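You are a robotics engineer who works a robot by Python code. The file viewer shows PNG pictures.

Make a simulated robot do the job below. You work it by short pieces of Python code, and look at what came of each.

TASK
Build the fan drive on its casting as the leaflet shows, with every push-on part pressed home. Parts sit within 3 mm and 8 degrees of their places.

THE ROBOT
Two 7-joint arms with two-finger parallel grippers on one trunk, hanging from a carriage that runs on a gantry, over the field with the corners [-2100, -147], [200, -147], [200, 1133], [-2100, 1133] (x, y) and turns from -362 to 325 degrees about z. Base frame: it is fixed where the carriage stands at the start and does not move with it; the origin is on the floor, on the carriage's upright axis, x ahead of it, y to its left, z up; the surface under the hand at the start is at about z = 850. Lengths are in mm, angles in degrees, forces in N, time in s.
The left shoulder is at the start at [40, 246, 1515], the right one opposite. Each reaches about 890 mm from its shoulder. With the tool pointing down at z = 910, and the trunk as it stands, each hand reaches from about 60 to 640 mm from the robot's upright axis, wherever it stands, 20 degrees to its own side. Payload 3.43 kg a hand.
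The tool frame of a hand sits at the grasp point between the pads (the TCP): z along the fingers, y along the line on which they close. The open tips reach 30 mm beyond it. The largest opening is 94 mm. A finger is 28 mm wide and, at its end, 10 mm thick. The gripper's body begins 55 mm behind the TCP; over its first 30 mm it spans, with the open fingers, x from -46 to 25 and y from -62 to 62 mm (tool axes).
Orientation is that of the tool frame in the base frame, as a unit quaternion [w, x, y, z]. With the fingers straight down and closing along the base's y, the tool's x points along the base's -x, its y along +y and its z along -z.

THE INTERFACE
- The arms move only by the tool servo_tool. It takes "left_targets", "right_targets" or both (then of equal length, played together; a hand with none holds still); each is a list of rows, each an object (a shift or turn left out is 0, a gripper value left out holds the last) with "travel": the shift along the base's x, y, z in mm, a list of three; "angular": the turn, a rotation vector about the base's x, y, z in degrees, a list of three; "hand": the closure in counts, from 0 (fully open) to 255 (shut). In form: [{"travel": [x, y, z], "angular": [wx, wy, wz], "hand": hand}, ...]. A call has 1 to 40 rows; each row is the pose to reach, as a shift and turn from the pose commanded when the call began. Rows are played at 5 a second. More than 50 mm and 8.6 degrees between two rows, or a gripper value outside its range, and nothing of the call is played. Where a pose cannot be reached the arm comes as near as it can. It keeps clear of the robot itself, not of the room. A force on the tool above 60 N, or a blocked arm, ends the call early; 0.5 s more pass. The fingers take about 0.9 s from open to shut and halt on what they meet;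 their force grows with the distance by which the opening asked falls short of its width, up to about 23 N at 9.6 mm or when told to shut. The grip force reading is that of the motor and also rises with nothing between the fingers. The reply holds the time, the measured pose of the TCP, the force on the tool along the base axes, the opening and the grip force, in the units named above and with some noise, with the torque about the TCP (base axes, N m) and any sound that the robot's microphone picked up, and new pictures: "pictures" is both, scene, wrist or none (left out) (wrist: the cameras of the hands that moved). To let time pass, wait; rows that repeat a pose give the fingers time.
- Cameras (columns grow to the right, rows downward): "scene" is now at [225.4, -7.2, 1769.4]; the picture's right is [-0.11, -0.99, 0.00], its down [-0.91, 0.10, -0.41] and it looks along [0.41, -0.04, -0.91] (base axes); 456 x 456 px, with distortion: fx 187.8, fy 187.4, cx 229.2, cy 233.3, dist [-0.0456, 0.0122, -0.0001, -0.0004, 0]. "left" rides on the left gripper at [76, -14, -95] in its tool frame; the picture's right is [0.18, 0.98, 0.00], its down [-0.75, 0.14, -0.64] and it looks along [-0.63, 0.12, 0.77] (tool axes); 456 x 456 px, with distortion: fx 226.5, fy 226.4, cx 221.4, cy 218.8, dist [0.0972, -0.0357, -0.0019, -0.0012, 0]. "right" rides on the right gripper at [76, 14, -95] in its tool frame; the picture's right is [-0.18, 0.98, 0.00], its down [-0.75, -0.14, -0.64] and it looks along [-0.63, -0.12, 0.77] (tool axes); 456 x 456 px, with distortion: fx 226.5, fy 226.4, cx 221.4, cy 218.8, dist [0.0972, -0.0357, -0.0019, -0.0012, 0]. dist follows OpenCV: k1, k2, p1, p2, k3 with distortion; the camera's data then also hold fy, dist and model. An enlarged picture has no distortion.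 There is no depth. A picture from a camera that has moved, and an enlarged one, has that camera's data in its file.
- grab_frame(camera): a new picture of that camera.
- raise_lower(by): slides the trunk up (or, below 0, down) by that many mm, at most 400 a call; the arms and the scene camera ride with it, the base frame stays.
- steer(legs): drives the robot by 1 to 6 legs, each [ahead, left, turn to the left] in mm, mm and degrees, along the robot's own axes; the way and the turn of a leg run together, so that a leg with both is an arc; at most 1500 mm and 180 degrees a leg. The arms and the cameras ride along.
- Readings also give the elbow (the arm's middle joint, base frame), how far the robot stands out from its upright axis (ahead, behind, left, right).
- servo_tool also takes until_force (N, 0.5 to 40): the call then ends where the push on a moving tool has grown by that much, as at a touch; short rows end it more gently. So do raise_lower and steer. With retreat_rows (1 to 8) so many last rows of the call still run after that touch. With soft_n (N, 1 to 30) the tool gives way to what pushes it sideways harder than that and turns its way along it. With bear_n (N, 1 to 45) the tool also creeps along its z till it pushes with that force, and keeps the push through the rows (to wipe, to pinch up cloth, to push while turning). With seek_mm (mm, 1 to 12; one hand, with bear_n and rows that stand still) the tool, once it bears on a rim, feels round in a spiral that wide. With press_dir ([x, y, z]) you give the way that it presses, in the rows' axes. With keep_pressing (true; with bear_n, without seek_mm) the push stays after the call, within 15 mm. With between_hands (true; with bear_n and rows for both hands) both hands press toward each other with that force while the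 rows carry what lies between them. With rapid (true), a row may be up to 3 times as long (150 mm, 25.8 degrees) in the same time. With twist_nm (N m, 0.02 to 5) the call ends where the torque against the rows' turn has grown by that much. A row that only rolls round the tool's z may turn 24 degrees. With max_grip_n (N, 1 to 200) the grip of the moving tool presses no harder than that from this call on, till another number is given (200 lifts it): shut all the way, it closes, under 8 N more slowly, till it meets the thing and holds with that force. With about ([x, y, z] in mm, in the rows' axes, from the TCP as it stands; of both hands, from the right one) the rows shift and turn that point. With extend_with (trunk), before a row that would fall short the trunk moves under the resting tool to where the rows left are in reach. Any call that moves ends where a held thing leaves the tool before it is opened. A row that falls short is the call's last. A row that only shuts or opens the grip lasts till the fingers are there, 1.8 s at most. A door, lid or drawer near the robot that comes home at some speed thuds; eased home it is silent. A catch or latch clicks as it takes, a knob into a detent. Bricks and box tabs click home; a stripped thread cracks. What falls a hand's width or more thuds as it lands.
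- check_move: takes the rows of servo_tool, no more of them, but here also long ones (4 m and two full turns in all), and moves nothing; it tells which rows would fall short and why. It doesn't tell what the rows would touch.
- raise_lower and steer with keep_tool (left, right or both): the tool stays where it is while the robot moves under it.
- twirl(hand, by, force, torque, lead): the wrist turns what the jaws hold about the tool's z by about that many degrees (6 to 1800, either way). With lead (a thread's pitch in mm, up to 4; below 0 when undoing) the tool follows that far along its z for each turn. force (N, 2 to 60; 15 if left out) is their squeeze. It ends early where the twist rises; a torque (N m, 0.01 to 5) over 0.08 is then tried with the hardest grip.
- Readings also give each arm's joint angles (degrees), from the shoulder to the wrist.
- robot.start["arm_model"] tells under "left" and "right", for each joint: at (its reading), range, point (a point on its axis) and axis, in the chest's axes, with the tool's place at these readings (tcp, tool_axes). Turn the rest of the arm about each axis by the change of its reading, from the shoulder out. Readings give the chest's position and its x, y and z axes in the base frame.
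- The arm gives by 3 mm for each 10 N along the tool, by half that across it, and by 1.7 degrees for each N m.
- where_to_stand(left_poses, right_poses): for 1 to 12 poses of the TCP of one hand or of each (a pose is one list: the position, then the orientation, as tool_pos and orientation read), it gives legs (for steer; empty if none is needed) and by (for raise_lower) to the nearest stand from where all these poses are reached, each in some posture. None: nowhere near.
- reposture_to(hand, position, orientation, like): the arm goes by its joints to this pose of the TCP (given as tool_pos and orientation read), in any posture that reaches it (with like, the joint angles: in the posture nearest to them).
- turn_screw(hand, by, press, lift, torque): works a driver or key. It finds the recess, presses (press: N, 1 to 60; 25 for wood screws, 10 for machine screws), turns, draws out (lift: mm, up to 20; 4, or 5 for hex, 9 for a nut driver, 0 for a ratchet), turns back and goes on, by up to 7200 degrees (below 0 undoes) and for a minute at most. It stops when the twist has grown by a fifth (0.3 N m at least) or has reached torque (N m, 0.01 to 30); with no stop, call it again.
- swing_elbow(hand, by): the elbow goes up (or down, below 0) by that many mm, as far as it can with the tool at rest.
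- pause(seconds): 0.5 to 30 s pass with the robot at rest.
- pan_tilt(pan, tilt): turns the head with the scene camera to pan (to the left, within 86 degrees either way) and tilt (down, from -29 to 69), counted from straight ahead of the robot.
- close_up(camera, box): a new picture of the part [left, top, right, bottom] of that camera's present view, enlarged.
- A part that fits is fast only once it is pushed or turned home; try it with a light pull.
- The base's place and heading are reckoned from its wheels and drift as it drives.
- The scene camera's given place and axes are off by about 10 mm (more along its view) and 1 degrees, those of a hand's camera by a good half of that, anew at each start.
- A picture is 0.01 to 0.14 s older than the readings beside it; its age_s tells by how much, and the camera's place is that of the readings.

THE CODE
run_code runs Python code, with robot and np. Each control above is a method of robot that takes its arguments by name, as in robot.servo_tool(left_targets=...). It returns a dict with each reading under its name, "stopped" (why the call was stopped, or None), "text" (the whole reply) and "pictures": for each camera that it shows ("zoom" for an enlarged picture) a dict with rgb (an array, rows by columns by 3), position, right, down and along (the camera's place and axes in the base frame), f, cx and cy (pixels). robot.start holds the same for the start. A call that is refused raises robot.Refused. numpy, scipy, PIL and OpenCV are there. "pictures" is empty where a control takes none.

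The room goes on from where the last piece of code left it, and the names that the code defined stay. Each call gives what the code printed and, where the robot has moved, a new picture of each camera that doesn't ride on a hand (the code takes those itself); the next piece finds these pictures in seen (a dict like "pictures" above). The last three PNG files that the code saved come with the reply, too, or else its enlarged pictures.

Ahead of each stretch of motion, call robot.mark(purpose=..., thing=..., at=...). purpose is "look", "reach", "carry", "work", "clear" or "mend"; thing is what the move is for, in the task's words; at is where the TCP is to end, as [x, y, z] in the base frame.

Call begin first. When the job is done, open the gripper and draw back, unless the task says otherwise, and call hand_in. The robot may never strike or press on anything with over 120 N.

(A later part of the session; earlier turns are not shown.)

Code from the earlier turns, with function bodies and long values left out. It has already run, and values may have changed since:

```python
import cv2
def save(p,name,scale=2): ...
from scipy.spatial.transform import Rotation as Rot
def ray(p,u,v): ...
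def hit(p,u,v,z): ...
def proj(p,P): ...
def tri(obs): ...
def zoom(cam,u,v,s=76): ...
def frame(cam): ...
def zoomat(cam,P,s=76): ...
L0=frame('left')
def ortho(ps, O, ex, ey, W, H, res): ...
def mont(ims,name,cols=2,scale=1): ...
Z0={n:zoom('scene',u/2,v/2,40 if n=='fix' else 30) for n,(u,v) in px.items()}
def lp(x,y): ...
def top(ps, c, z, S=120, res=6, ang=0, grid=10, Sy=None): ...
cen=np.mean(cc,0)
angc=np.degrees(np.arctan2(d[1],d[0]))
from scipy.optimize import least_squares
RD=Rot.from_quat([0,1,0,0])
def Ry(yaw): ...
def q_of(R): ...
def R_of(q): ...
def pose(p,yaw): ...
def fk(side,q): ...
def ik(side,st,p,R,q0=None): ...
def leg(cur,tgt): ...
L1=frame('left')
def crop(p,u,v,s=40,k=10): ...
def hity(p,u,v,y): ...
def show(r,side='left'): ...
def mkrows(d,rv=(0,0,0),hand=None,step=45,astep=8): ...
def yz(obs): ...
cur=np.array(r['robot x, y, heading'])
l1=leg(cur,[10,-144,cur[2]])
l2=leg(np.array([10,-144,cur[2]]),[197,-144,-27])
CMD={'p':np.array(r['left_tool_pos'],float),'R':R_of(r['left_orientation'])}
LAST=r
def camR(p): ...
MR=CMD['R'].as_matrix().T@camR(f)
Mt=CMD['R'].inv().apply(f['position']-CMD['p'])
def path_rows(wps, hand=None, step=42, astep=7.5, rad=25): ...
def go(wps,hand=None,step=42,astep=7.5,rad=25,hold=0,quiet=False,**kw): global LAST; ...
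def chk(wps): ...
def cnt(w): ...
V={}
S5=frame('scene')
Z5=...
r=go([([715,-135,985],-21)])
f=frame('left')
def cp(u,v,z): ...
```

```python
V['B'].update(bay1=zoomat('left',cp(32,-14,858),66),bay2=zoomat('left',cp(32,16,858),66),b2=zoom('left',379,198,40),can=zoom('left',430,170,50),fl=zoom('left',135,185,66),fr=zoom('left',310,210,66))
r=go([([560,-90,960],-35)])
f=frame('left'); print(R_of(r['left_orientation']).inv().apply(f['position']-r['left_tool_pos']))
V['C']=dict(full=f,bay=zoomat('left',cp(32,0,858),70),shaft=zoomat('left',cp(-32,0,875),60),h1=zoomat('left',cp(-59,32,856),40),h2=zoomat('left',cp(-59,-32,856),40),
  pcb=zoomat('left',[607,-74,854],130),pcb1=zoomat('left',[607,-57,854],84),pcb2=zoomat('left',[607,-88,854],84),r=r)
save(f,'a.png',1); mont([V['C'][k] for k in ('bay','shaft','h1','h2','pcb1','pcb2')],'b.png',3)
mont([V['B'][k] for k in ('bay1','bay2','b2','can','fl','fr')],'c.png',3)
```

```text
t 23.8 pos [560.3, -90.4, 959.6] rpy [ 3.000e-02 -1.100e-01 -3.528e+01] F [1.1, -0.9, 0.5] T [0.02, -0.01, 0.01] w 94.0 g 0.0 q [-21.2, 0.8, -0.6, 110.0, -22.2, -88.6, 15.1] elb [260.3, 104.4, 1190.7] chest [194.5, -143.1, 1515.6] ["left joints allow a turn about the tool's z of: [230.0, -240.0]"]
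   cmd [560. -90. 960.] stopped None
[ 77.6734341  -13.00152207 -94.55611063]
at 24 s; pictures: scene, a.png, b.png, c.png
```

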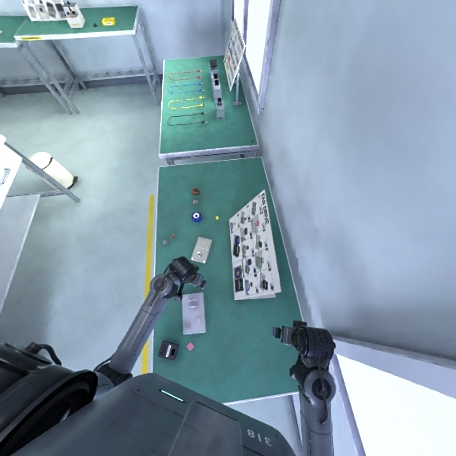

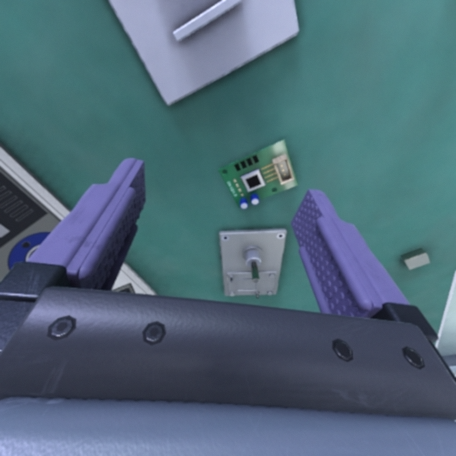

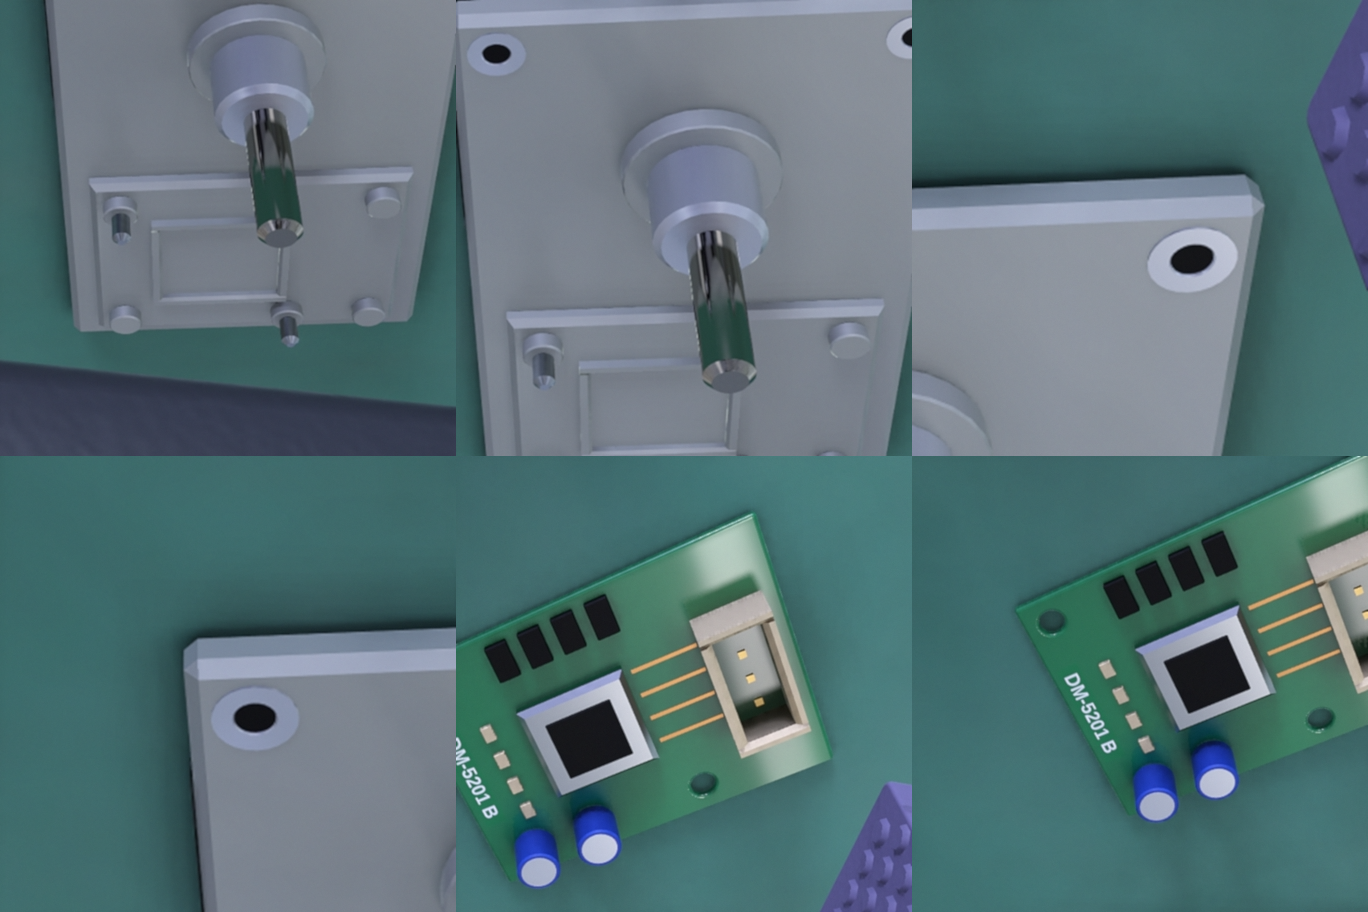

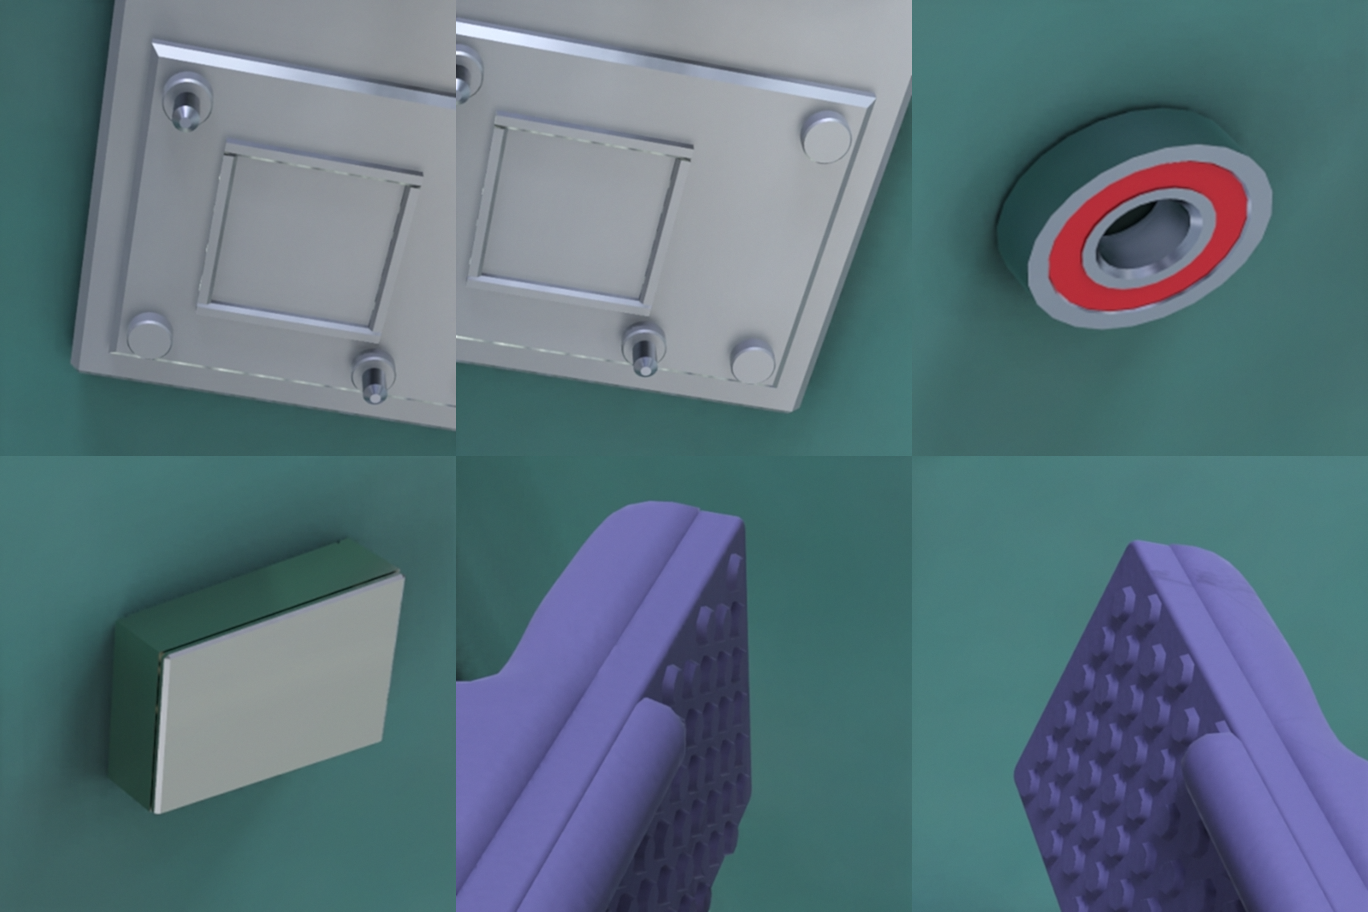

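```python
MR0=Rot.from_matrix(MR).as_matrix(); Mt0=np.array([76.,-14,-95])
CAL=np.zeros(7)
def toolpose(p):
    R=Rot.from_matrix(camR(p)).as_matrix()@MR0.T; return np.array(p['position'],float)-R@Mt0,R
def fix(p,cal=None,dp=0,tool=False):
    cal=CAL if cal is None else cal
    t,R=(np.zeros(3),np.eye(3)) if tool else toolpose(p)
    Rc=R@Rot.from_rotvec(cal[3:6],degrees=True).as_matrix()@MR0
    q=dict(p); q['position']=t+dp+R@(Mt0+cal[:3]); q['right'],q['down'],q['along']=Rc.T; q['f']=p['f']*(1+cal[6]/100)
    if 'fy' in p: q['fy']=p['fy']*(1+cal[6]/100)
    return q
OBS=[]
def ob(view,key,**pts):
    for n,(u,v) in pts.items(): OBS.append((view,key,n,u%456,v%456))
ob('A','cast',bpm=(85,112),bpp=(362,144),pin2=(277,131))
ob('A','rotor',d1=(721,132),d2=(804,189),d3=(607,192),d4=(581,302)); ob('A','cap',cap=(1142,240))
ob('B','bay1',bpm=(150,339),pin2=(375,394),pin1=(185,120)); ob('B','bay2',bpp=(754,364),bmp=(826,140)); ob('B','shaft',shaft=(735,285))
ob('B','h1',h1=(1210,214)); ob('B','h2',h2=(275,664)); ob('B','rotor',d1=(739,642),d2=(824,685),d3=(626,673),d4=(605,743)); ob('B','cap',cap=(1156,745))
ob('C','bay',bpm=(126,322),bpp=(368,314),bmp=(383,206),pin2=(290,341),pin1=(122,238)); ob('C','shaft',shaft=(729,379)); ob('C','h1',h1=(1192,259)); ob('C','h2',h2=(255,717))
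FOBS=[(V['B']['fl'],[14,-47,30],745-456,517-456),(V['B']['fl'],[-14,-47,30],752-456,803-456),(V['B']['fr'],[14,47,30],1132-912,539-456),(V['B']['fr'],[-14,47,30],1012-912,778-456)]
ZC={}
def ba(fw=0.5,verbose=True,sp=0.5):
    global CAL,PT,DP
    names=sorted({o[2] for o in OBS}); views=sorted({o[0] for o in OBS})
    names=[n for n in names if len({o[0] for o in OBS if o[2]==n})>1]
    X0=[tri([(fix(V[o[0]][o[1]]),o[3],o[4]) for o in OBS if o[2]==n])[0] for n in names]
    use=[o for o in OBS if o[2] in names]; keys=sorted({(o[0],o[1]) for o in use})
    def res(x,split=False):
        cal=x[:7]; dp=x[7:7+3*len(views)].reshape(-1,3); X=x[7+3*len(views):].reshape(-1,3); out=[]
        cams={k:fix(V[k[0]][k[1]],cal,dp[views.index(k[0])]) for k in keys}
        for o in use:
            p=cams[(o[0],o[1])]; out.append((proj(p,X[names.index(o[2])])-o[3:5])/max(1,p['f']/1500))
        fo=[]
        for p,P,u,v in FOBS:
            q=fix(p,cal,tool=True); fo.append((proj(q,P)-[u,v])/q['f']*145/fw)
        if split: return out,fo
        zc=[(X[names.index(n)][2]-z)/0.2 for n,z in ZC.items()]
        return np.r_[np.ravel(out),np.ravel(fo),cal[:3]/5,cal[3:6]/0.6,cal[6]/0.5,dp.ravel()/sp,zc]
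    s=least_squares(res,np.r_[CAL,np.zeros(3*len(views)),np.ravel(X0)])
    CAL=s.x[:7]; DP=dict(zip(views,s.x[7:7+3*len(views)].reshape(-1,3))); PT=dict(zip(names,s.x[7+3*len(views):].reshape(-1,3)))
    sd=np.sqrt(np.diag(np.linalg.inv(s.jac.T@s.jac)))
    print('cal',CAL.round(2),'sd',sd[:7].round(2),'cost',round(s.cost,1)); o,fo=res(s.x,True)
    print('rms px',np.sqrt(np.mean(np.square(o))).round(2),'big',[(u[0],u[2],e.round(1).tolist()) for u,e in zip(use,o) if np.abs(e).max()>2],'finger mm',(np.array(fo)*fw).round(2).tolist())
    print({k:v.round(2).tolist() for k,v in DP.items()})
    if verbose: print({k:v.round(2).tolist() for k,v in PT.items()})
ba(50); ba(0.4)
```

```text
cal [-1.31  0.34  0.17 -0.06  0.24 -0.29 -0.04] sd [3.3  3.63 4.97 0.37 0.18 0.27 0.46] cost 2.2
rms px 0.24 big [] finger mm [[-0.97, -6.73], [-0.89, -6.99], [-5.87, -7.09], [-5.07, -6.94]]
{'A': [-0.11, -0.05, 0.13], 'B': [0.08, 0.1, -0.2], 'C': [0.03, -0.05, 0.07]}
{'bmp': [750.54, -99.84, 869.14], 'bpm': [768.37, -164.38, 869.16], 'bpp': [787.97, -114.05, 868.93], 'cap': [903.0, -216.81, 868.5], 'd1': [897.84, -99.6, 878.37], 'd2': [912.97, -84.67, 878.62], 'd3': [903.15, -120.39, 878.36], 'd4': [923.67, -126.21, 878.5], 'h1': [686.92, -69.84, 863.87], 'h2': [664.1, -129.61, 863.5], 'pin1': [731.38, -150.27, 874.4], 'pin2': [781.01, -130.97, 875.16], 'shaft': [700.98, -109.64, 904.95]}
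cal [-1.500e-01 -2.810e+00  1.022e+01  1.000e-02  1.800e-01 -1.900e-01
  8.000e-02] sd [0.61 0.99 0.69 0.32 0.17 0.21 0.45] cost 5.3
rms px 0.26 big [] finger mm [[0.04, -0.06], [0.07, 0.07], [0.07, -0.2], [-0.24, 0.15]]
{'A': [-0.06, -0.14, 0.18], 'B': [-0.08, 0.24, -0.31], 'C': [0.14, -0.1, 0.13]}
{'bmp': [748.65, -102.74, 858.54], 'bpm': [766.35, -167.38, 858.72], 'bpp': [786.06, -117.03, 858.4], 'cap': [900.96, -220.04, 858.22], 'd1': [895.99, -102.78, 867.91], 'd2': [911.15, -87.87, 868.14], 'd3': [901.28, -123.59, 867.93], 'd4': [921.79, -129.44, 868.1], 'h1': [685.0, -72.58, 853.14], 'h2': [662.02, -132.42, 852.88], 'pin1': [729.35, -153.2, 863.9], 'pin2': [779.06, -133.95, 864.67], 'shaft': [698.93, -112.4, 894.47]}
at 24 s; pictures: none, as the robot has not moved
```

```python
def zl_(P,s=76):
    u,v=proj(fix(frame('left')),P); return zoom('left',u,v,s)
def tcp():
    t,R=toolpose(frame('left')); return t,Rot.from_matrix(R)
def ptcp():
    t,R=tcp(); print('tcp',t.round(2),'rpy',(R*RD.inv()).as_euler('xyz',degrees=True).round(2),'cmd',CMD['p'].round(2)); return t,R
r=go([([380,-55,950],-48),([297,-43,905],-51.4)],hand=cnt(38))
t,R=ptcp(); f=frame('left')
V['D']=dict(full=f,pad=zl_([297,-43,851],76),fing=zl_(t+[0,0,-30],100))
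save(f,'a.png',1); mont([V['D']['pad'],V['D']['fing']],'b.png')
```

```text
t 26.0 pos [296.8, -42.6, 905.2] rpy [-1.000e-01 -5.000e-02 -5.144e+01] F [0.5, -1.2, 0.0] T [-0.01, 0.01, -0.02] w 37.4 g 0.0 q [-18.5, 41.7, -71.7, 113.8, 16.3, -68.2, 37.0] elb [367.3, 276.0, 1254.9] chest [194.6, -143.1, 1515.7] ["left joints allow a turn about the tool's z of: [330.0, -180.0]"]
   cmd [297. -43. 905.] stopped None
tcp [295.86 -42.15 905.2 ] rpy [-4.000e-02 -0.000e+00 -5.135e+01] cmd [297. -43. 905.]
at 26 s; pictures: scene, a.png, b.png
```

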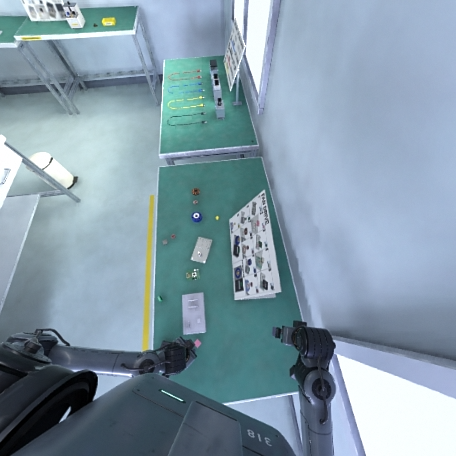

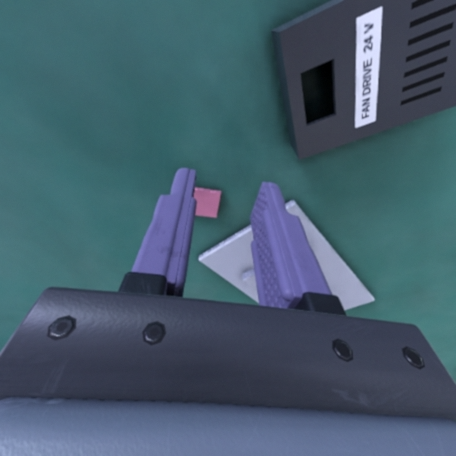

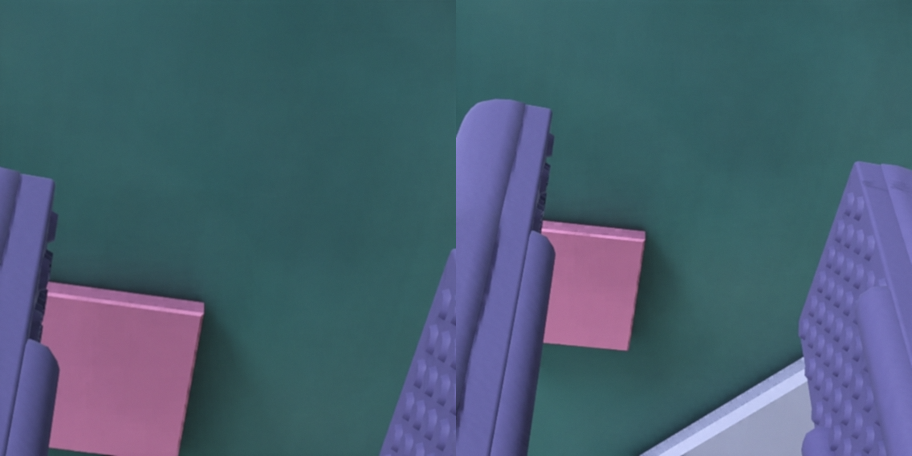

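```python
p=fix(V['D']['fing'])
for z in (848,850,852):
    a,b,c,d_=[hit(p,u-456,v,z) for u,v in [(644,241),(628,351),(543,233),(546,343)]]
    print(z,a.round(2),b.round(2),np.linalg.norm(a-b).round(2),np.degrees(np.arctan2(*(b-a)[1::-1])).round(1),np.degrees(np.arctan2(*(a-c)[1::-1])).round(1)-90,np.degrees(np.arctan2(*(b-d_)[1::-1])).round(1)-90, hit(p,645-456,231,z-2).round(2))
q=fix(V['D']['fing'],tool=True)
print([hit(q,u-456,v,30).round(2) for u,v in [(552,108),(856,161),(798,330)]])
print('scene now',hit(Z5['pad'],1145-912,219,852),hit(Z5['cast'],105,348,855),hit(Z0['cast'],97,328,855))
z=zoomat('scene',[299,-45,852],36); save(z,'a.png',1)
```

```text
848 [307.86 -60.77 848.  ] [324.09 -78.94 848.  ] 24.36 -48.2 -46.1 -47.9 [307.47 -60.25 846.  ]
850 [306.84 -59.82 850.  ] [322.84 -77.73 850.  ] 24.02 -48.2 -46.1 -47.9 [306.47 -59.32 848.  ]
852 [305.82 -58.87 852.  ] [321.59 -76.53 852.  ] 23.68 -48.2 -46.1 -47.9 [305.47 -58.39 850.  ]
[array([ 13.97, -19.35,  30.  ]), array([13.77, 19.31, 30.  ]), array([-14.53,  19.5 ,  30.  ])]
scene now [299.64977768 -44.68838912 852.        ] [688.62328243 -73.62616483 855.        ] [689.62405768 -75.20749091 855.        ]
at 26 s; pictures: a.png
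```

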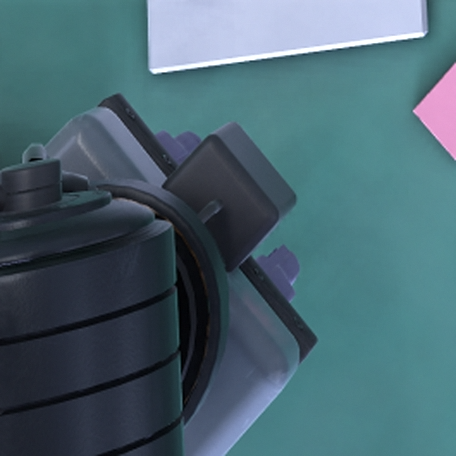

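```python
S6=frame('scene')
z1=zoomat('scene',[299,-45,852],90)
print(proj(S6,[299,-45,852]),proj(z1,[[299,-45,852],[296,-42,875],f['position']]),f['position'])
mont([z1,cv2.resize(S5['rgb'][302:392,145:235],(456,456),interpolation=cv2.INTER_CUBIC)],'a.png',2,1.5)
save(frame('left'),'b.png')
print({k:v for k,v in S6.items() if k!='rgb'});print({k:v for k,v in S5.items() if k!='rgb'})
```

```text
[190.36223331 346.69581315] [[232.69949436 221.88589537]
 [224.11676087 230.71989725]
 [118.15480756 368.83484474]] [ 237.5    8.5 1000.2]
{'position': array([ 401.2, -225. , 1769.5]), 'right': array([-0.1256, -0.9921,  0.    ]), 'down': array([-0.9068,  0.1148, -0.4055]), 'along': array([ 0.4023, -0.0509, -0.9141]), 'f': 187.8, 'cx': 229.2, 'cy': 233.3, 'fy': 187.4, 'dist': array([-0.0456,  0.0122, -0.0001, -0.0004,  0.    ]), 'model': 'radial', 'age_s': 0.039}
{'position': array([ 400.7, -224.9, 1769.5]), 'right': array([-0.1251, -0.9921,  0.    ]), 'down': array([-0.9068,  0.1144, -0.4057]), 'along': array([ 0.4025, -0.0508, -0.914 ]), 'f': 187.8, 'cx': 229.2, 'cy': 233.3, 'fy': 187.4, 'dist': array([-0.0456,  0.0122, -0.0001, -0.0004,  0.    ]), 'model': 'radial', 'age_s': 0.03}
at 26 s; pictures: a.png, b.png
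```

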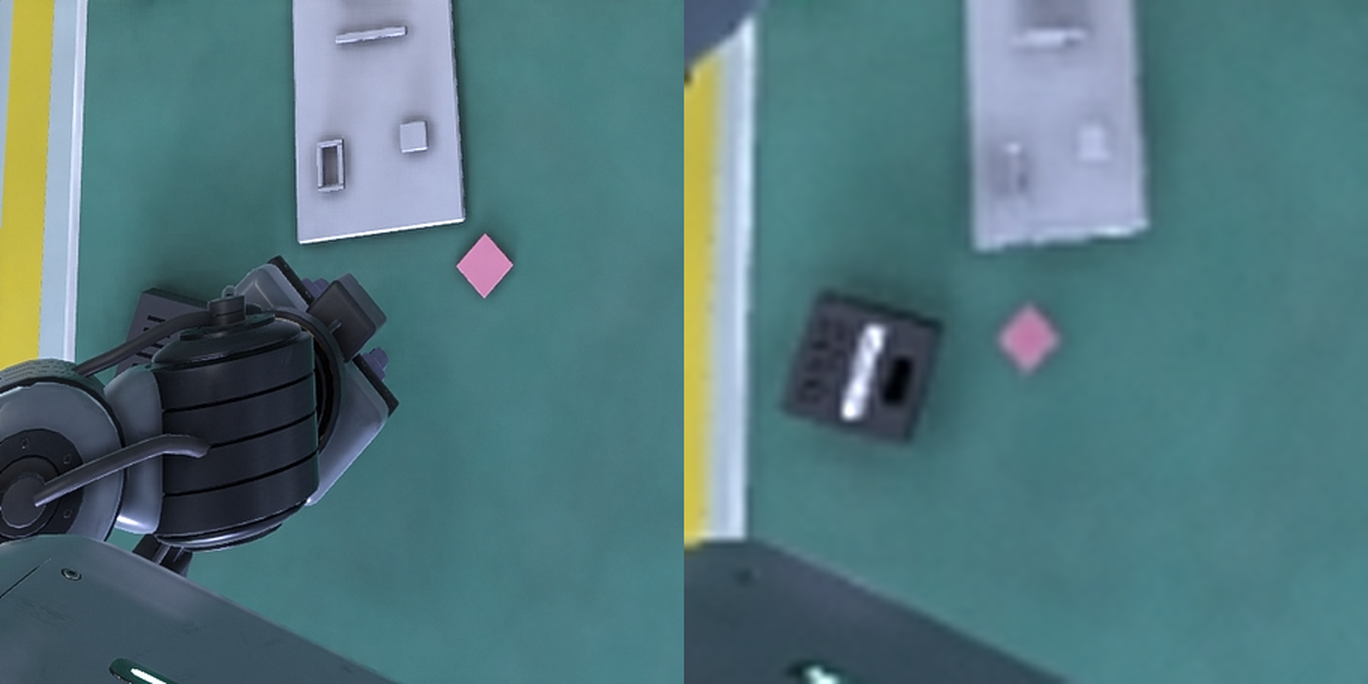

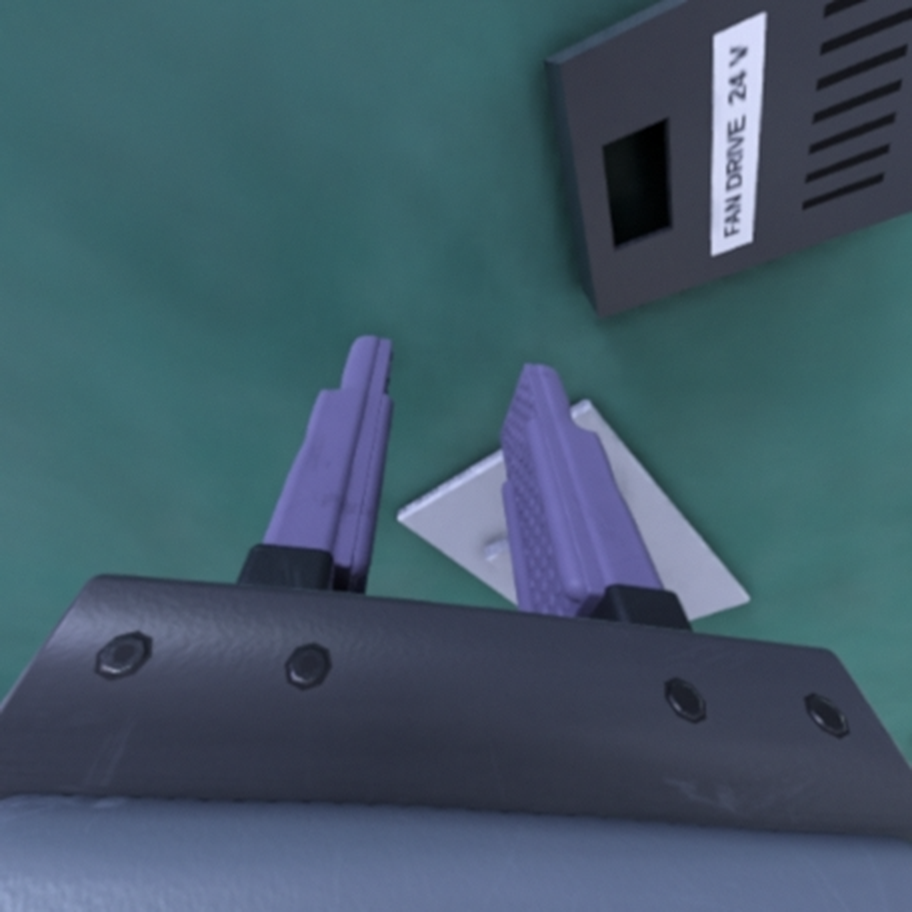

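```python
def pinkrect(p,z):
    im=p['rgb'].astype(int); m=((im[...,0]-im[...,1]>15)&(im[...,0]>im[...,2]-5)).astype(np.uint8)
    cs,_=cv2.findContours(m,cv2.RETR_EXTERNAL,cv2.CHAIN_APPROX_NONE); c=max(cs,key=cv2.contourArea)[:,0]
    P=np.array([hit(p,u,v,z)[:2] for u,v in c],np.float32); (x,y),(w,h),a=cv2.minAreaRect(P); return np.round([x,y,w,h,a],2)
import time
print(pinkrect(Z5['pad'],851)); print(pinkrect(z1,851))
for i in range(2):
    z=zoomat('scene',[340,-130,852],30); print(pinkrect(z,851)); time.sleep(0.5)
save(z,'a.png',1)
```

```text
[300.01 -44.47  24.1   24.31  38.51]
[ 324.04 -125.93   24.44   24.34   39.12]
[ 323.84 -126.2    24.05   24.21   39.08]
[ 323.86 -126.2    24.08   24.21   39.05]
at 26 s; pictures: a.png
```

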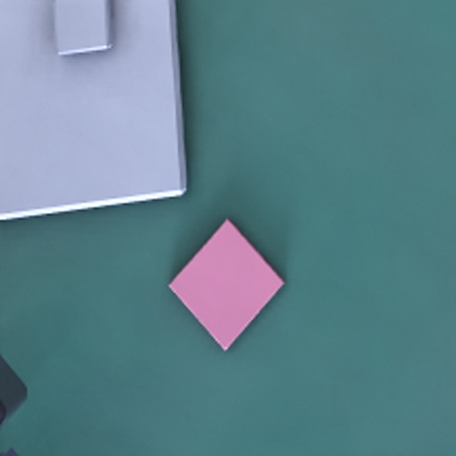

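```python
print('tray corner',hit(z,186,192,850))
robot.mark(purpose='reach',thing='thermal pad',at=[322,-125,879])
r=go([([322,-125,898],-51)],hand=cnt(32))
t,R=ptcp(); f=frame('left')
V['E']=dict(full=f,pad=zl_([322,-125,858],100))
mont([f,V['E']['pad']],'b.png',2,1.5)
```

```text
tray corner [ 348.85715859 -116.1796353   850.        ]
t 27.7 pos [323.1, -125.3, 897.4] rpy [  0.     0.   -50.93] F [0.3, -0.4, -0.8] T [0.01, 0.02, -0.03] w 32.3 g 0.0 q [-15.9, 28.9, -63.7, 107.3, 8.5, -74.6, 35.3] elb [342.6, 214.0, 1214.1] chest [194.5, -143.1, 1515.7] ["left joints allow a turn about the tool's z of: [340.0, -160.0]"]
   cmd [ 322. -125.  898.] stopped None
tcp [ 322.07 -122.9   897.9 ] rpy [ 2.000e-02  8.000e-02 -5.087e+01] cmd [ 322. -125.  898.]
at 28 s; pictures: scene, b.png
```

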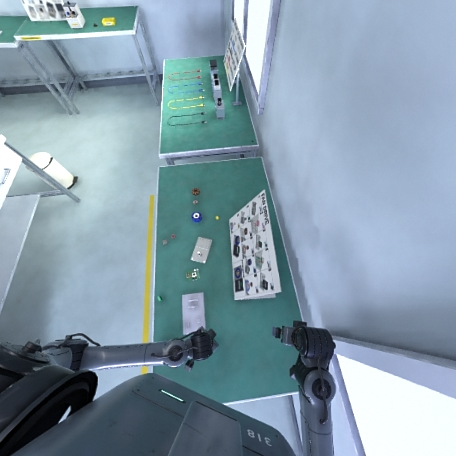

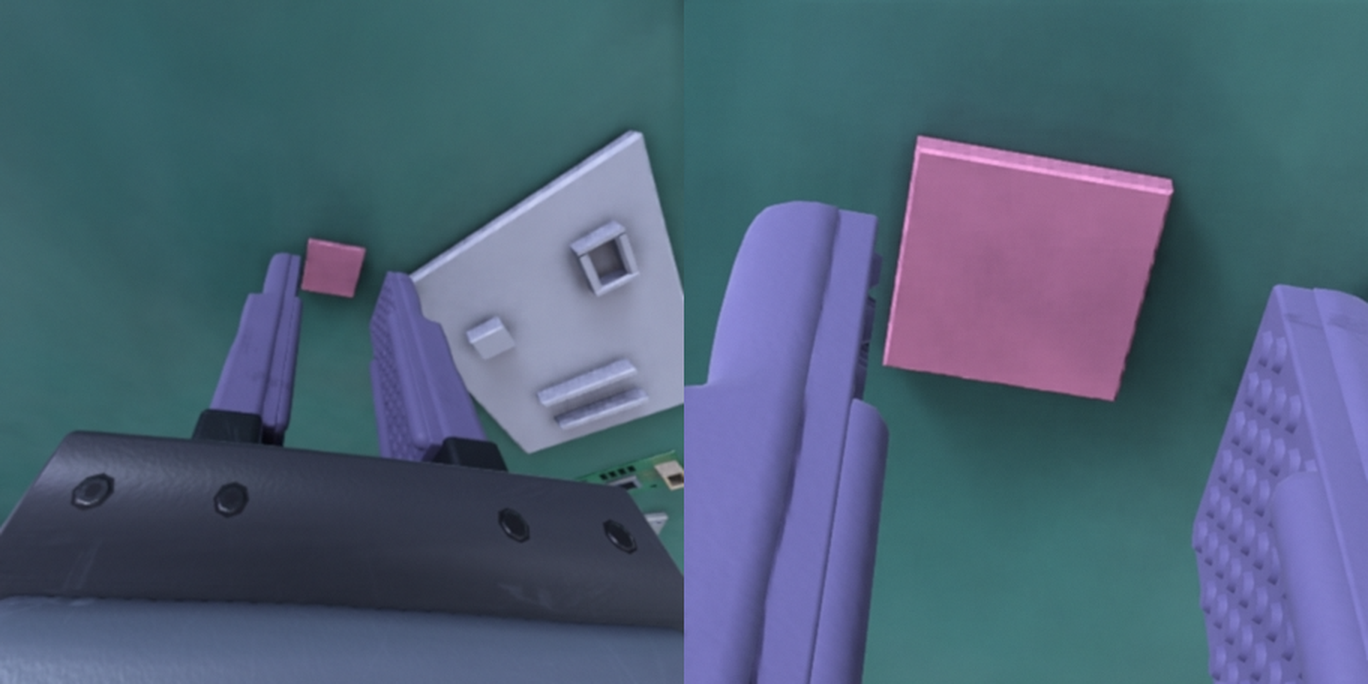

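```python
p=fix(V['E']['pad']); t,Rm=toolpose(V['E']['pad'])
def un(u,v,s=1.5): return ((u+.5)/s-.5)%456,((v+.5)/s-.5)%456
def quad(p,pts,z,s=1.5):
    q=np.array([hit(p,*un(u,v,s),z) for u,v in pts]); e=np.roll(q,-1,0)-q
    return q.mean(0),np.linalg.norm(e,axis=1).round(2),(np.degrees(np.arctan2(e[:,1],e[:,0]))%90).round(2)
for z in (848,849,850,851):
    c,l,a=quad(p,[(917,151),(1171,194),(1115,401),(883,365)],z); print(z,(c-t).round(2),l,a)
print('tray',[Rm.T@(hit(fix(V['E']['full']),*un(u,v),848)-t) for u,v in [(412,274),(637,132)]])
q=fix(V['E']['pad'],tool=True)
print([hit(q,*un(u,v),30).round(2) for u,v in [(879,214),(1274,284),(1192,543)]])
```

```text
848 [ -0.64  -2.44 -49.9 ] [24.3  24.13 24.42 24.06] [39.46 39.38 39.3  39.09]
849 [ -1.09  -2.07 -48.9 ] [24.12 23.95 24.24 23.89] [39.46 39.38 39.3  39.09]
850 [ -1.54  -1.69 -47.9 ] [23.94 23.78 24.06 23.71] [39.46 39.38 39.3  39.09]
851 [ -1.98  -1.32 -46.9 ] [23.76 23.6  23.88 23.53] [39.46 39.38 39.3  39.09]
tray [array([ 3.7185159 , 33.61410798, 49.92163165]), array([68.37622072, 88.62787803, 50.02998102])]
[array([ 14.04, -16.86,  30.  ]), array([13.76, 16.67, 30.  ]), array([-15.05,  17.14,  30.  ])]
at 28 s; pictures: none, as the robot has not moved
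```

```python
x,y=CMD['p'][:2]+[-1.2,-2.0]
r=go([([x,y,885],-50.8),([x,y,877],-50.8)],step=6,rad=3,hold=2)
t,R=ptcp()
V['F']=dict(pad=zl_(t+[0,0,-29],100))
save(V['F']['pad'],'a.png',2)
```

```text
t 29.2 pos [321.6, -127.3, 885.5] rpy [  0.92  -0.07 -50.82] F [-0.8, 2.7, 26.6] T [0.41, -0.63, 0.06] w 32.9 g 0.8 q [-13.9, 28.1, -66.5, 104.3, 10.7, -73.5, 35.6] elb [346.1, 203.8, 1211.7] chest [194.7, -142.7, 1515.9] ["left joints allow a turn about the tool's z of: [340.0, -140.0]"]
   cmd [ 320.8 -127.   877. ] stopped None
tcp [ 321.02 -126.48  886.19] rpy [  0.91  -0.11 -50.74] cmd [ 320.8 -127.   877. ]
at 29 s; pictures: scene, a.png
```

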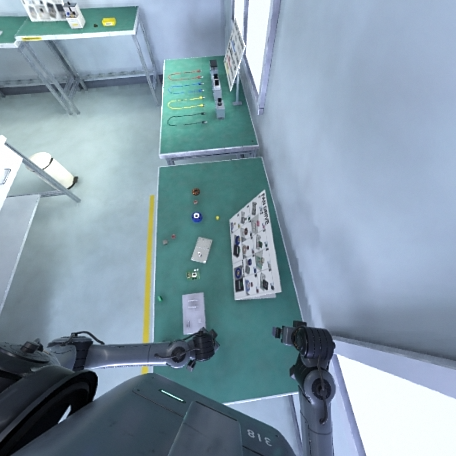

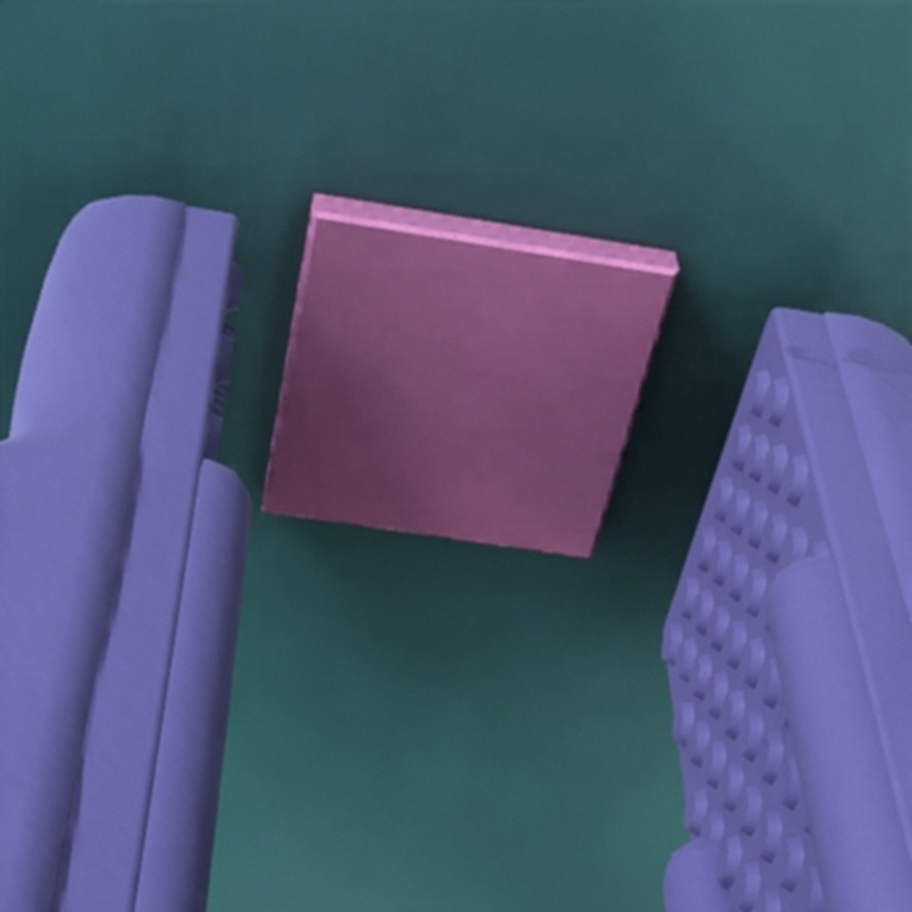

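```python
robot.mark(purpose='mend',thing='thermal pad',at=[319,-128.5,878])
x,y=CMD['p'][:2]-2.4*np.array([np.cos(np.radians(39.2)),np.sin(np.radians(39.2))])
r=go([([CMD['p'][0],CMD['p'][1],888],None),([x,y,888],None)],step=10,rad=1,hold=1)
t,R=ptcp()
V['F']=dict(pad=zl_(t+[0,0,-32],100))
save(V['F']['pad'],'a.png',2)
```

```text
t 30.1 pos [318.7, -128.3, 887.9] rpy [ 1.000e-01  5.000e-02 -5.093e+01] F [0.6, -0.1, 0.1] T [0.01, -0.01, 0.01] w 32.6 g 0.1 q [-15.3, 27.9, -64.6, 105.0, 9.1, -73.5, 35.3] elb [342.4, 207.4, 1210.7] chest [194.5, -143.2, 1515.5] ["left joints allow a turn about the tool's z of: [340.0, -150.0]"]
   cmd [ 318.94 -128.52  888.  ] stopped None
tcp [ 317.57 -127.06  887.47] rpy [-1.000e-02  1.000e-01 -5.103e+01] cmd [ 318.94 -128.52  888.  ]
at 30 s; pictures: scene, a.png
```

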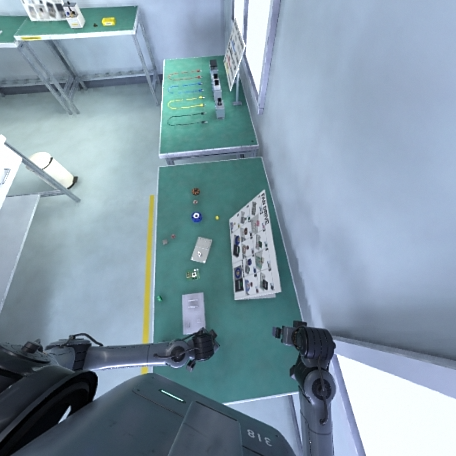

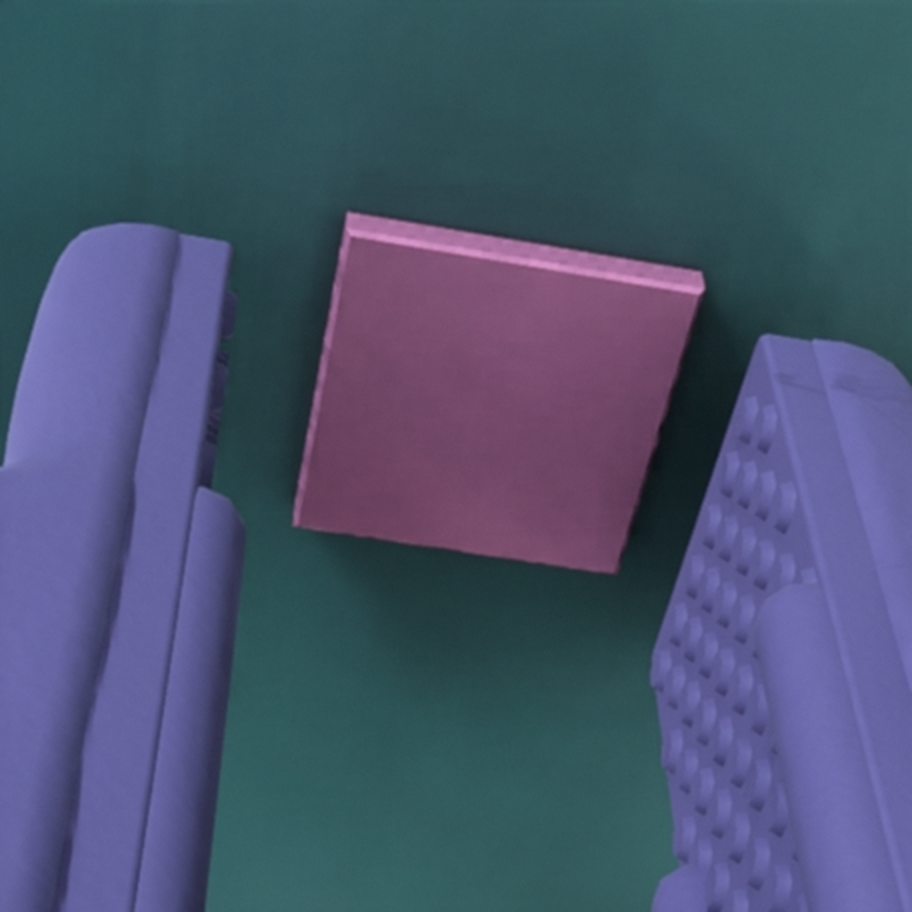

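```python
q=fix(V['F']['pad'],tool=True)
for z in (37,38,39): print(z,*quad(q,[(352,237),(705,294),(618,574),(299,526)],z,2))
c=quad(q,[(352,237),(705,294),(618,574),(299,526)],38.5,2)[0]
if c[1]<3.4:
    robot.mark(purpose='reach',thing='thermal pad',at=[319,-128.5,877])
    r=go([([x,y,876.5],None)],step=1.5,hold=2,until_force=5)
    t,R=ptcp()
    V['G']=dict(pad=zl_(t+[0,0,-29],100)); save(V['G']['pad'],'a.png',2)
```

```text
37 [ 0.36611467  2.47829282 37.        ] [23.59 23.5  23.57 23.35] [89.41 89.94 89.78 89.88]
38 [-0.25373169  2.63669414 38.        ] [23.79 23.69 23.76 23.54] [89.41 89.94 89.78 89.88]
39 [-0.87357804  2.79509547 39.        ] [23.98 23.89 23.96 23.73] [89.41 89.94 89.78 89.88]
t 32.4 pos [318.7, -127.9, 879.6] rpy [  0.     0.   -50.93] F [0.2, 0.1, 0.1] T [0.04, -0.01, 0.0] w 32.5 g 0.0 q [-15.5, 27.4, -64.0, 103.4, 8.6, -72.2, 35.2] elb [340.3, 208.7, 1208.6] chest [194.6, -143.1, 1515.6] ["left joints allow a turn about the tool's z of: [340.0, -140.0]", "stopped in row 9 (left hand): the force on the tool changed by as much as was asked; the commanded pose now lies on the row's line, as far along as the tool got"]
   cmd [ 318.7 -127.9  879.6] stopped stopped in row 9 (left hand): the force on the tool changed by as much as was asked; the commanded pose now lies on the row's line, as far along as the tool got
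tcp [ 318.83 -126.64  879.6 ] rpy [-4.000e-02  7.000e-02 -5.083e+01] cmd [ 318.7 -127.9  879.6]
at 32 s; pictures: scene, a.png
```

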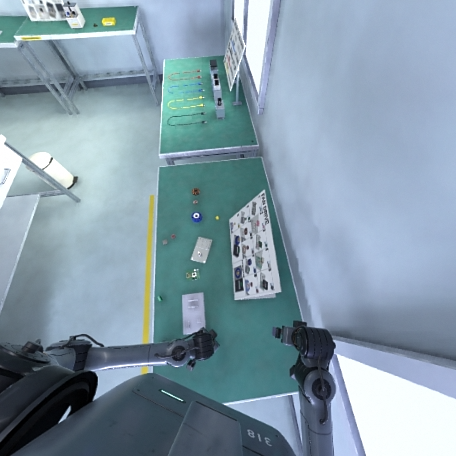

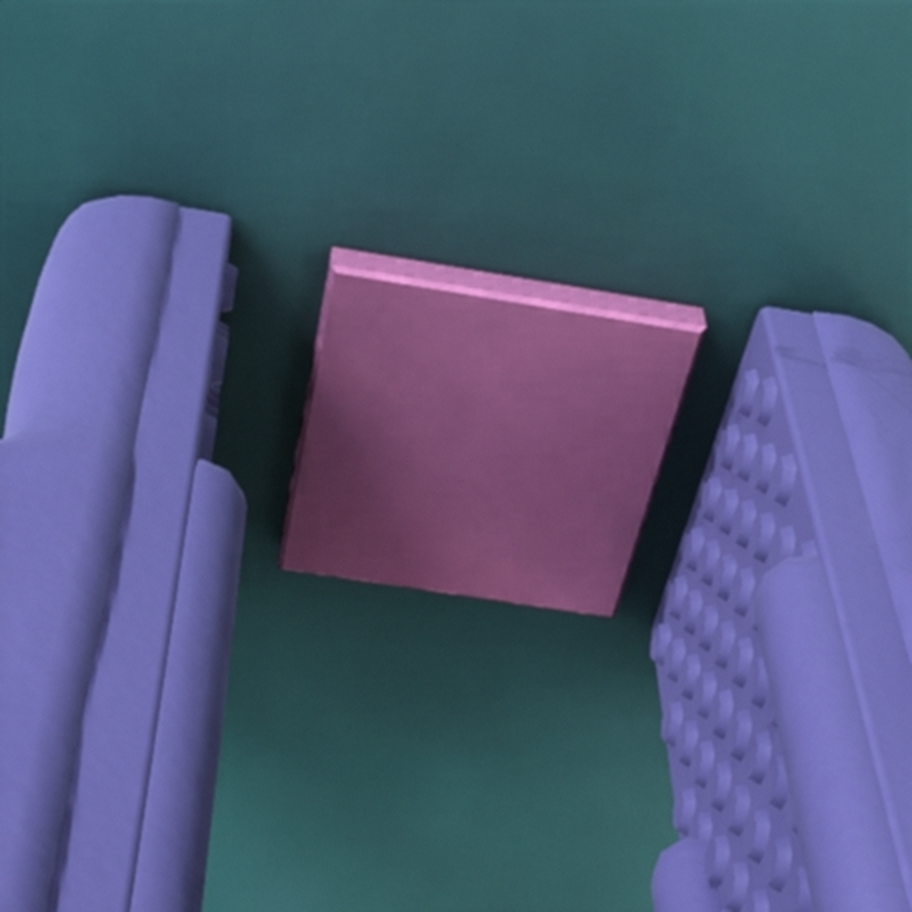

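```python
def grip(hand,n=1,**kw):
    global LAST
    r=robot.servo_tool(left_targets=[dict(hand=int(hand))]*n,**kw); LAST=r; show(r); return r
r=grip(255,max_grip_n=10)
t,R=tcp(); V['G']['held']=zl_(t+[0,0,-29],100)
if 19<r['left_width']<26:
    robot.mark(purpose='carry',thing='thermal pad',at=[756,-141,888])
    r=go([(CMD['p']+[0,0,35],None),(CMD['p']+[60,0,70],-46)],step=25)
    t,R=tcp(); V['G']['up']=zl_(t+[0,0,-29],100)
    mont([V['G']['held'],V['G']['up']],'a.png',2,1.5)
```

```text
t 33.6 pos [318.7, -128.2, 879.6] rpy [  0.     0.   -50.93] F [-0.5, -0.1, 0.6] T [-0.01, 0.01, 0.02] w 23.3 g 9.0 q [-15.5, 27.3, -64.0, 103.4, 8.7, -72.2, 35.2] elb [338.5, 205.9, 1208.7] chest [194.5, -143.1, 1515.7] ["left joints allow a turn about the tool's z of: [340.0, -140.0]"]
t 35.4 pos [380.3, -127.9, 950.2] rpy [-4.000e-02  1.100e-01 -4.605e+01] F [0.6, 0.5, 0.4] T [0.0, 0.02, 0.03] w 23.3 g 8.6 q [-23.5, 26.0, -46.3, 117.1, 4.0, -82.6, 28.9] elb [305.3, 219.0, 1220.1] chest [194.6, -143.1, 1515.7] ["left joints allow a turn about the tool's z of: [350.0, -220.0]"]
   cmd [ 378.7 -127.9  949.6] stopped None
at 35 s; pictures: scene, a.png
```

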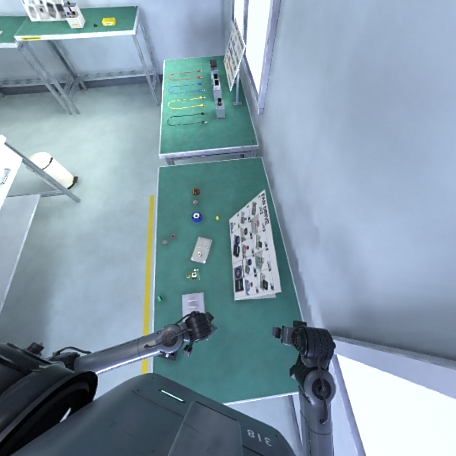

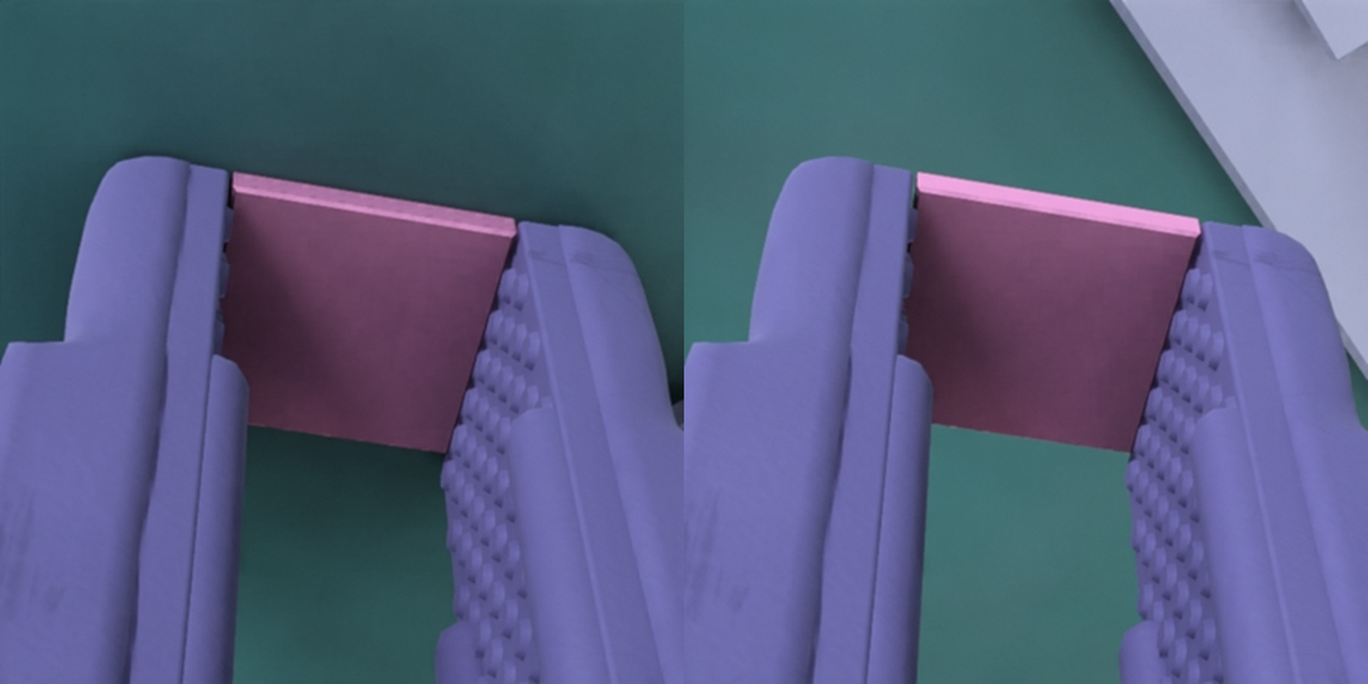

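```python
FOBS=[(V['B']['fl'],[14.2,-47.8,30],745-456,517-456),(V['B']['fl'],[-14.2,-47.8,30],752-456,803-456),(V['B']['fr'],[14.2,47.8,30],1132-912,539-456),(V['B']['fr'],[-14.2,47.8,30],1012-912,778-456),
 (V['D']['fing'],[14.2,-19.6,30],552-456,108),(V['D']['fing'],[14.2,19.6,30],856-456,161)]
ba(0.3,sp=0.7)
q=fix(V['G']['pad'],tool=True)
for z in (27.5,28,28.5): print(z,*quad(q,[(333,273),(708,332),(612,617),(283,569)],z,2))
zr_=PT['bpm'][2]-1
c,l,a=quad(fix(V['B']['bay1']),[(226,147),(423,180),(379,339),(197,312)],zr_,1); print(c,l,a)
d=PT['bpp']-PT['bpm']; yawc=np.degrees(np.arctan2(d[1],d[0]))-90; d=PT['h1']-PT['h2']; print(yawc,np.degrees(np.arctan2(d[1],d[0]))-90)
seat=c
r=go([([c[0]-25,c[1],955],yawc),([c[0],c[1],935],yawc)],hold=1)
t,R=ptcp()
V['H']=dict(full=frame('left'),bay=zl_(c+[0,0,12],120),bay1=zl_(c,70),shaft=zl_(PT['shaft']-[0,0,15],110),h1=zl_(PT['h1'],50),h2=zl_(PT['h2'],50))
save(V['H']['bay'],'a.png',2); mont([V['H'][k] for k in ('full','bay1','shaft','h1')],'b.png')
```

```text
cal [ 1.12 -2.83  8.29  0.1   0.2  -0.14  0.09] sd [0.61 0.91 0.64 0.31 0.2  0.2  0.46] cost 4.7
rms px 0.25 big [] finger mm [[-0.01, 0.01], [0.06, 0.07], [0.07, -0.14], [-0.19, 0.18], [0.04, 0.04], [-0.0, -0.17]]
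{'A': [-0.09, -0.13, 0.29], 'B': [-0.08, 0.36, -0.41], 'C': [0.17, -0.23, 0.12]}
{'bmp': [747.27, -102.54, 860.33], 'bpm': [764.93, -167.19, 860.53], 'bpp': [784.69, -116.87, 860.14], 'cap': [899.59, -220.01, 859.9], 'd1': [894.71, -102.68, 869.48], 'd2': [909.89, -87.79, 869.68], 'd3': [899.98, -123.5, 869.52], 'd4': [920.5, -129.38, 869.66], 'h1': [683.65, -72.35, 854.98], 'h2': [660.63, -132.14, 854.8], 'pin1': [727.94, -152.96, 865.76], 'pin2': [777.68, -133.77, 866.43], 'shaft': [697.58, -112.12, 896.32]}
27.5 [ 1.08476407  1.49521219 27.5       ] [24.01 23.64 23.39 23.49] [89.38  0.84 89.73 89.35]
28 [ 0.75188235  1.57543917 28.        ] [24.11 23.75 23.5  23.6 ] [89.38  0.84 89.73 89.35]
28.5 [ 0.41900062  1.65566615 28.5       ] [24.22 23.85 23.6  23.7 ] [89.38  0.84 89.73 89.35]
[ 754.38956854 -140.85900684  859.52973777] [29.27 28.   29.02 28.23] [69.25 68.47 69.71 68.99]
-21.431532319776423 -21.057235215680535
t 38.0 pos [754.2, -141.1, 934.8] rpy [-1.100e-01 -2.000e-02 -2.143e+01] F [-0.2, 0.1, -0.4] T [-0.01, 0.01, -0.03] w 23.3 g 9.3 q [11.9, 0.5, 2.0, 72.6, -2.0, -84.5, 5.8] elb [434.3, 16.4, 1188.2] chest [194.4, -143.1, 1515.7] ["left joints allow a turn about the tool's z of: [320.0, -150.0]"]
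   cmd [ 754.39 -140.86  935.  ] stopped None
tcp [ 752.29 -141.05  934.76] rpy [ -0.16   0.   -21.33] cmd [ 754.39 -140.86  935.  ]
at 38 s; pictures: scene, a.png, b.png
```

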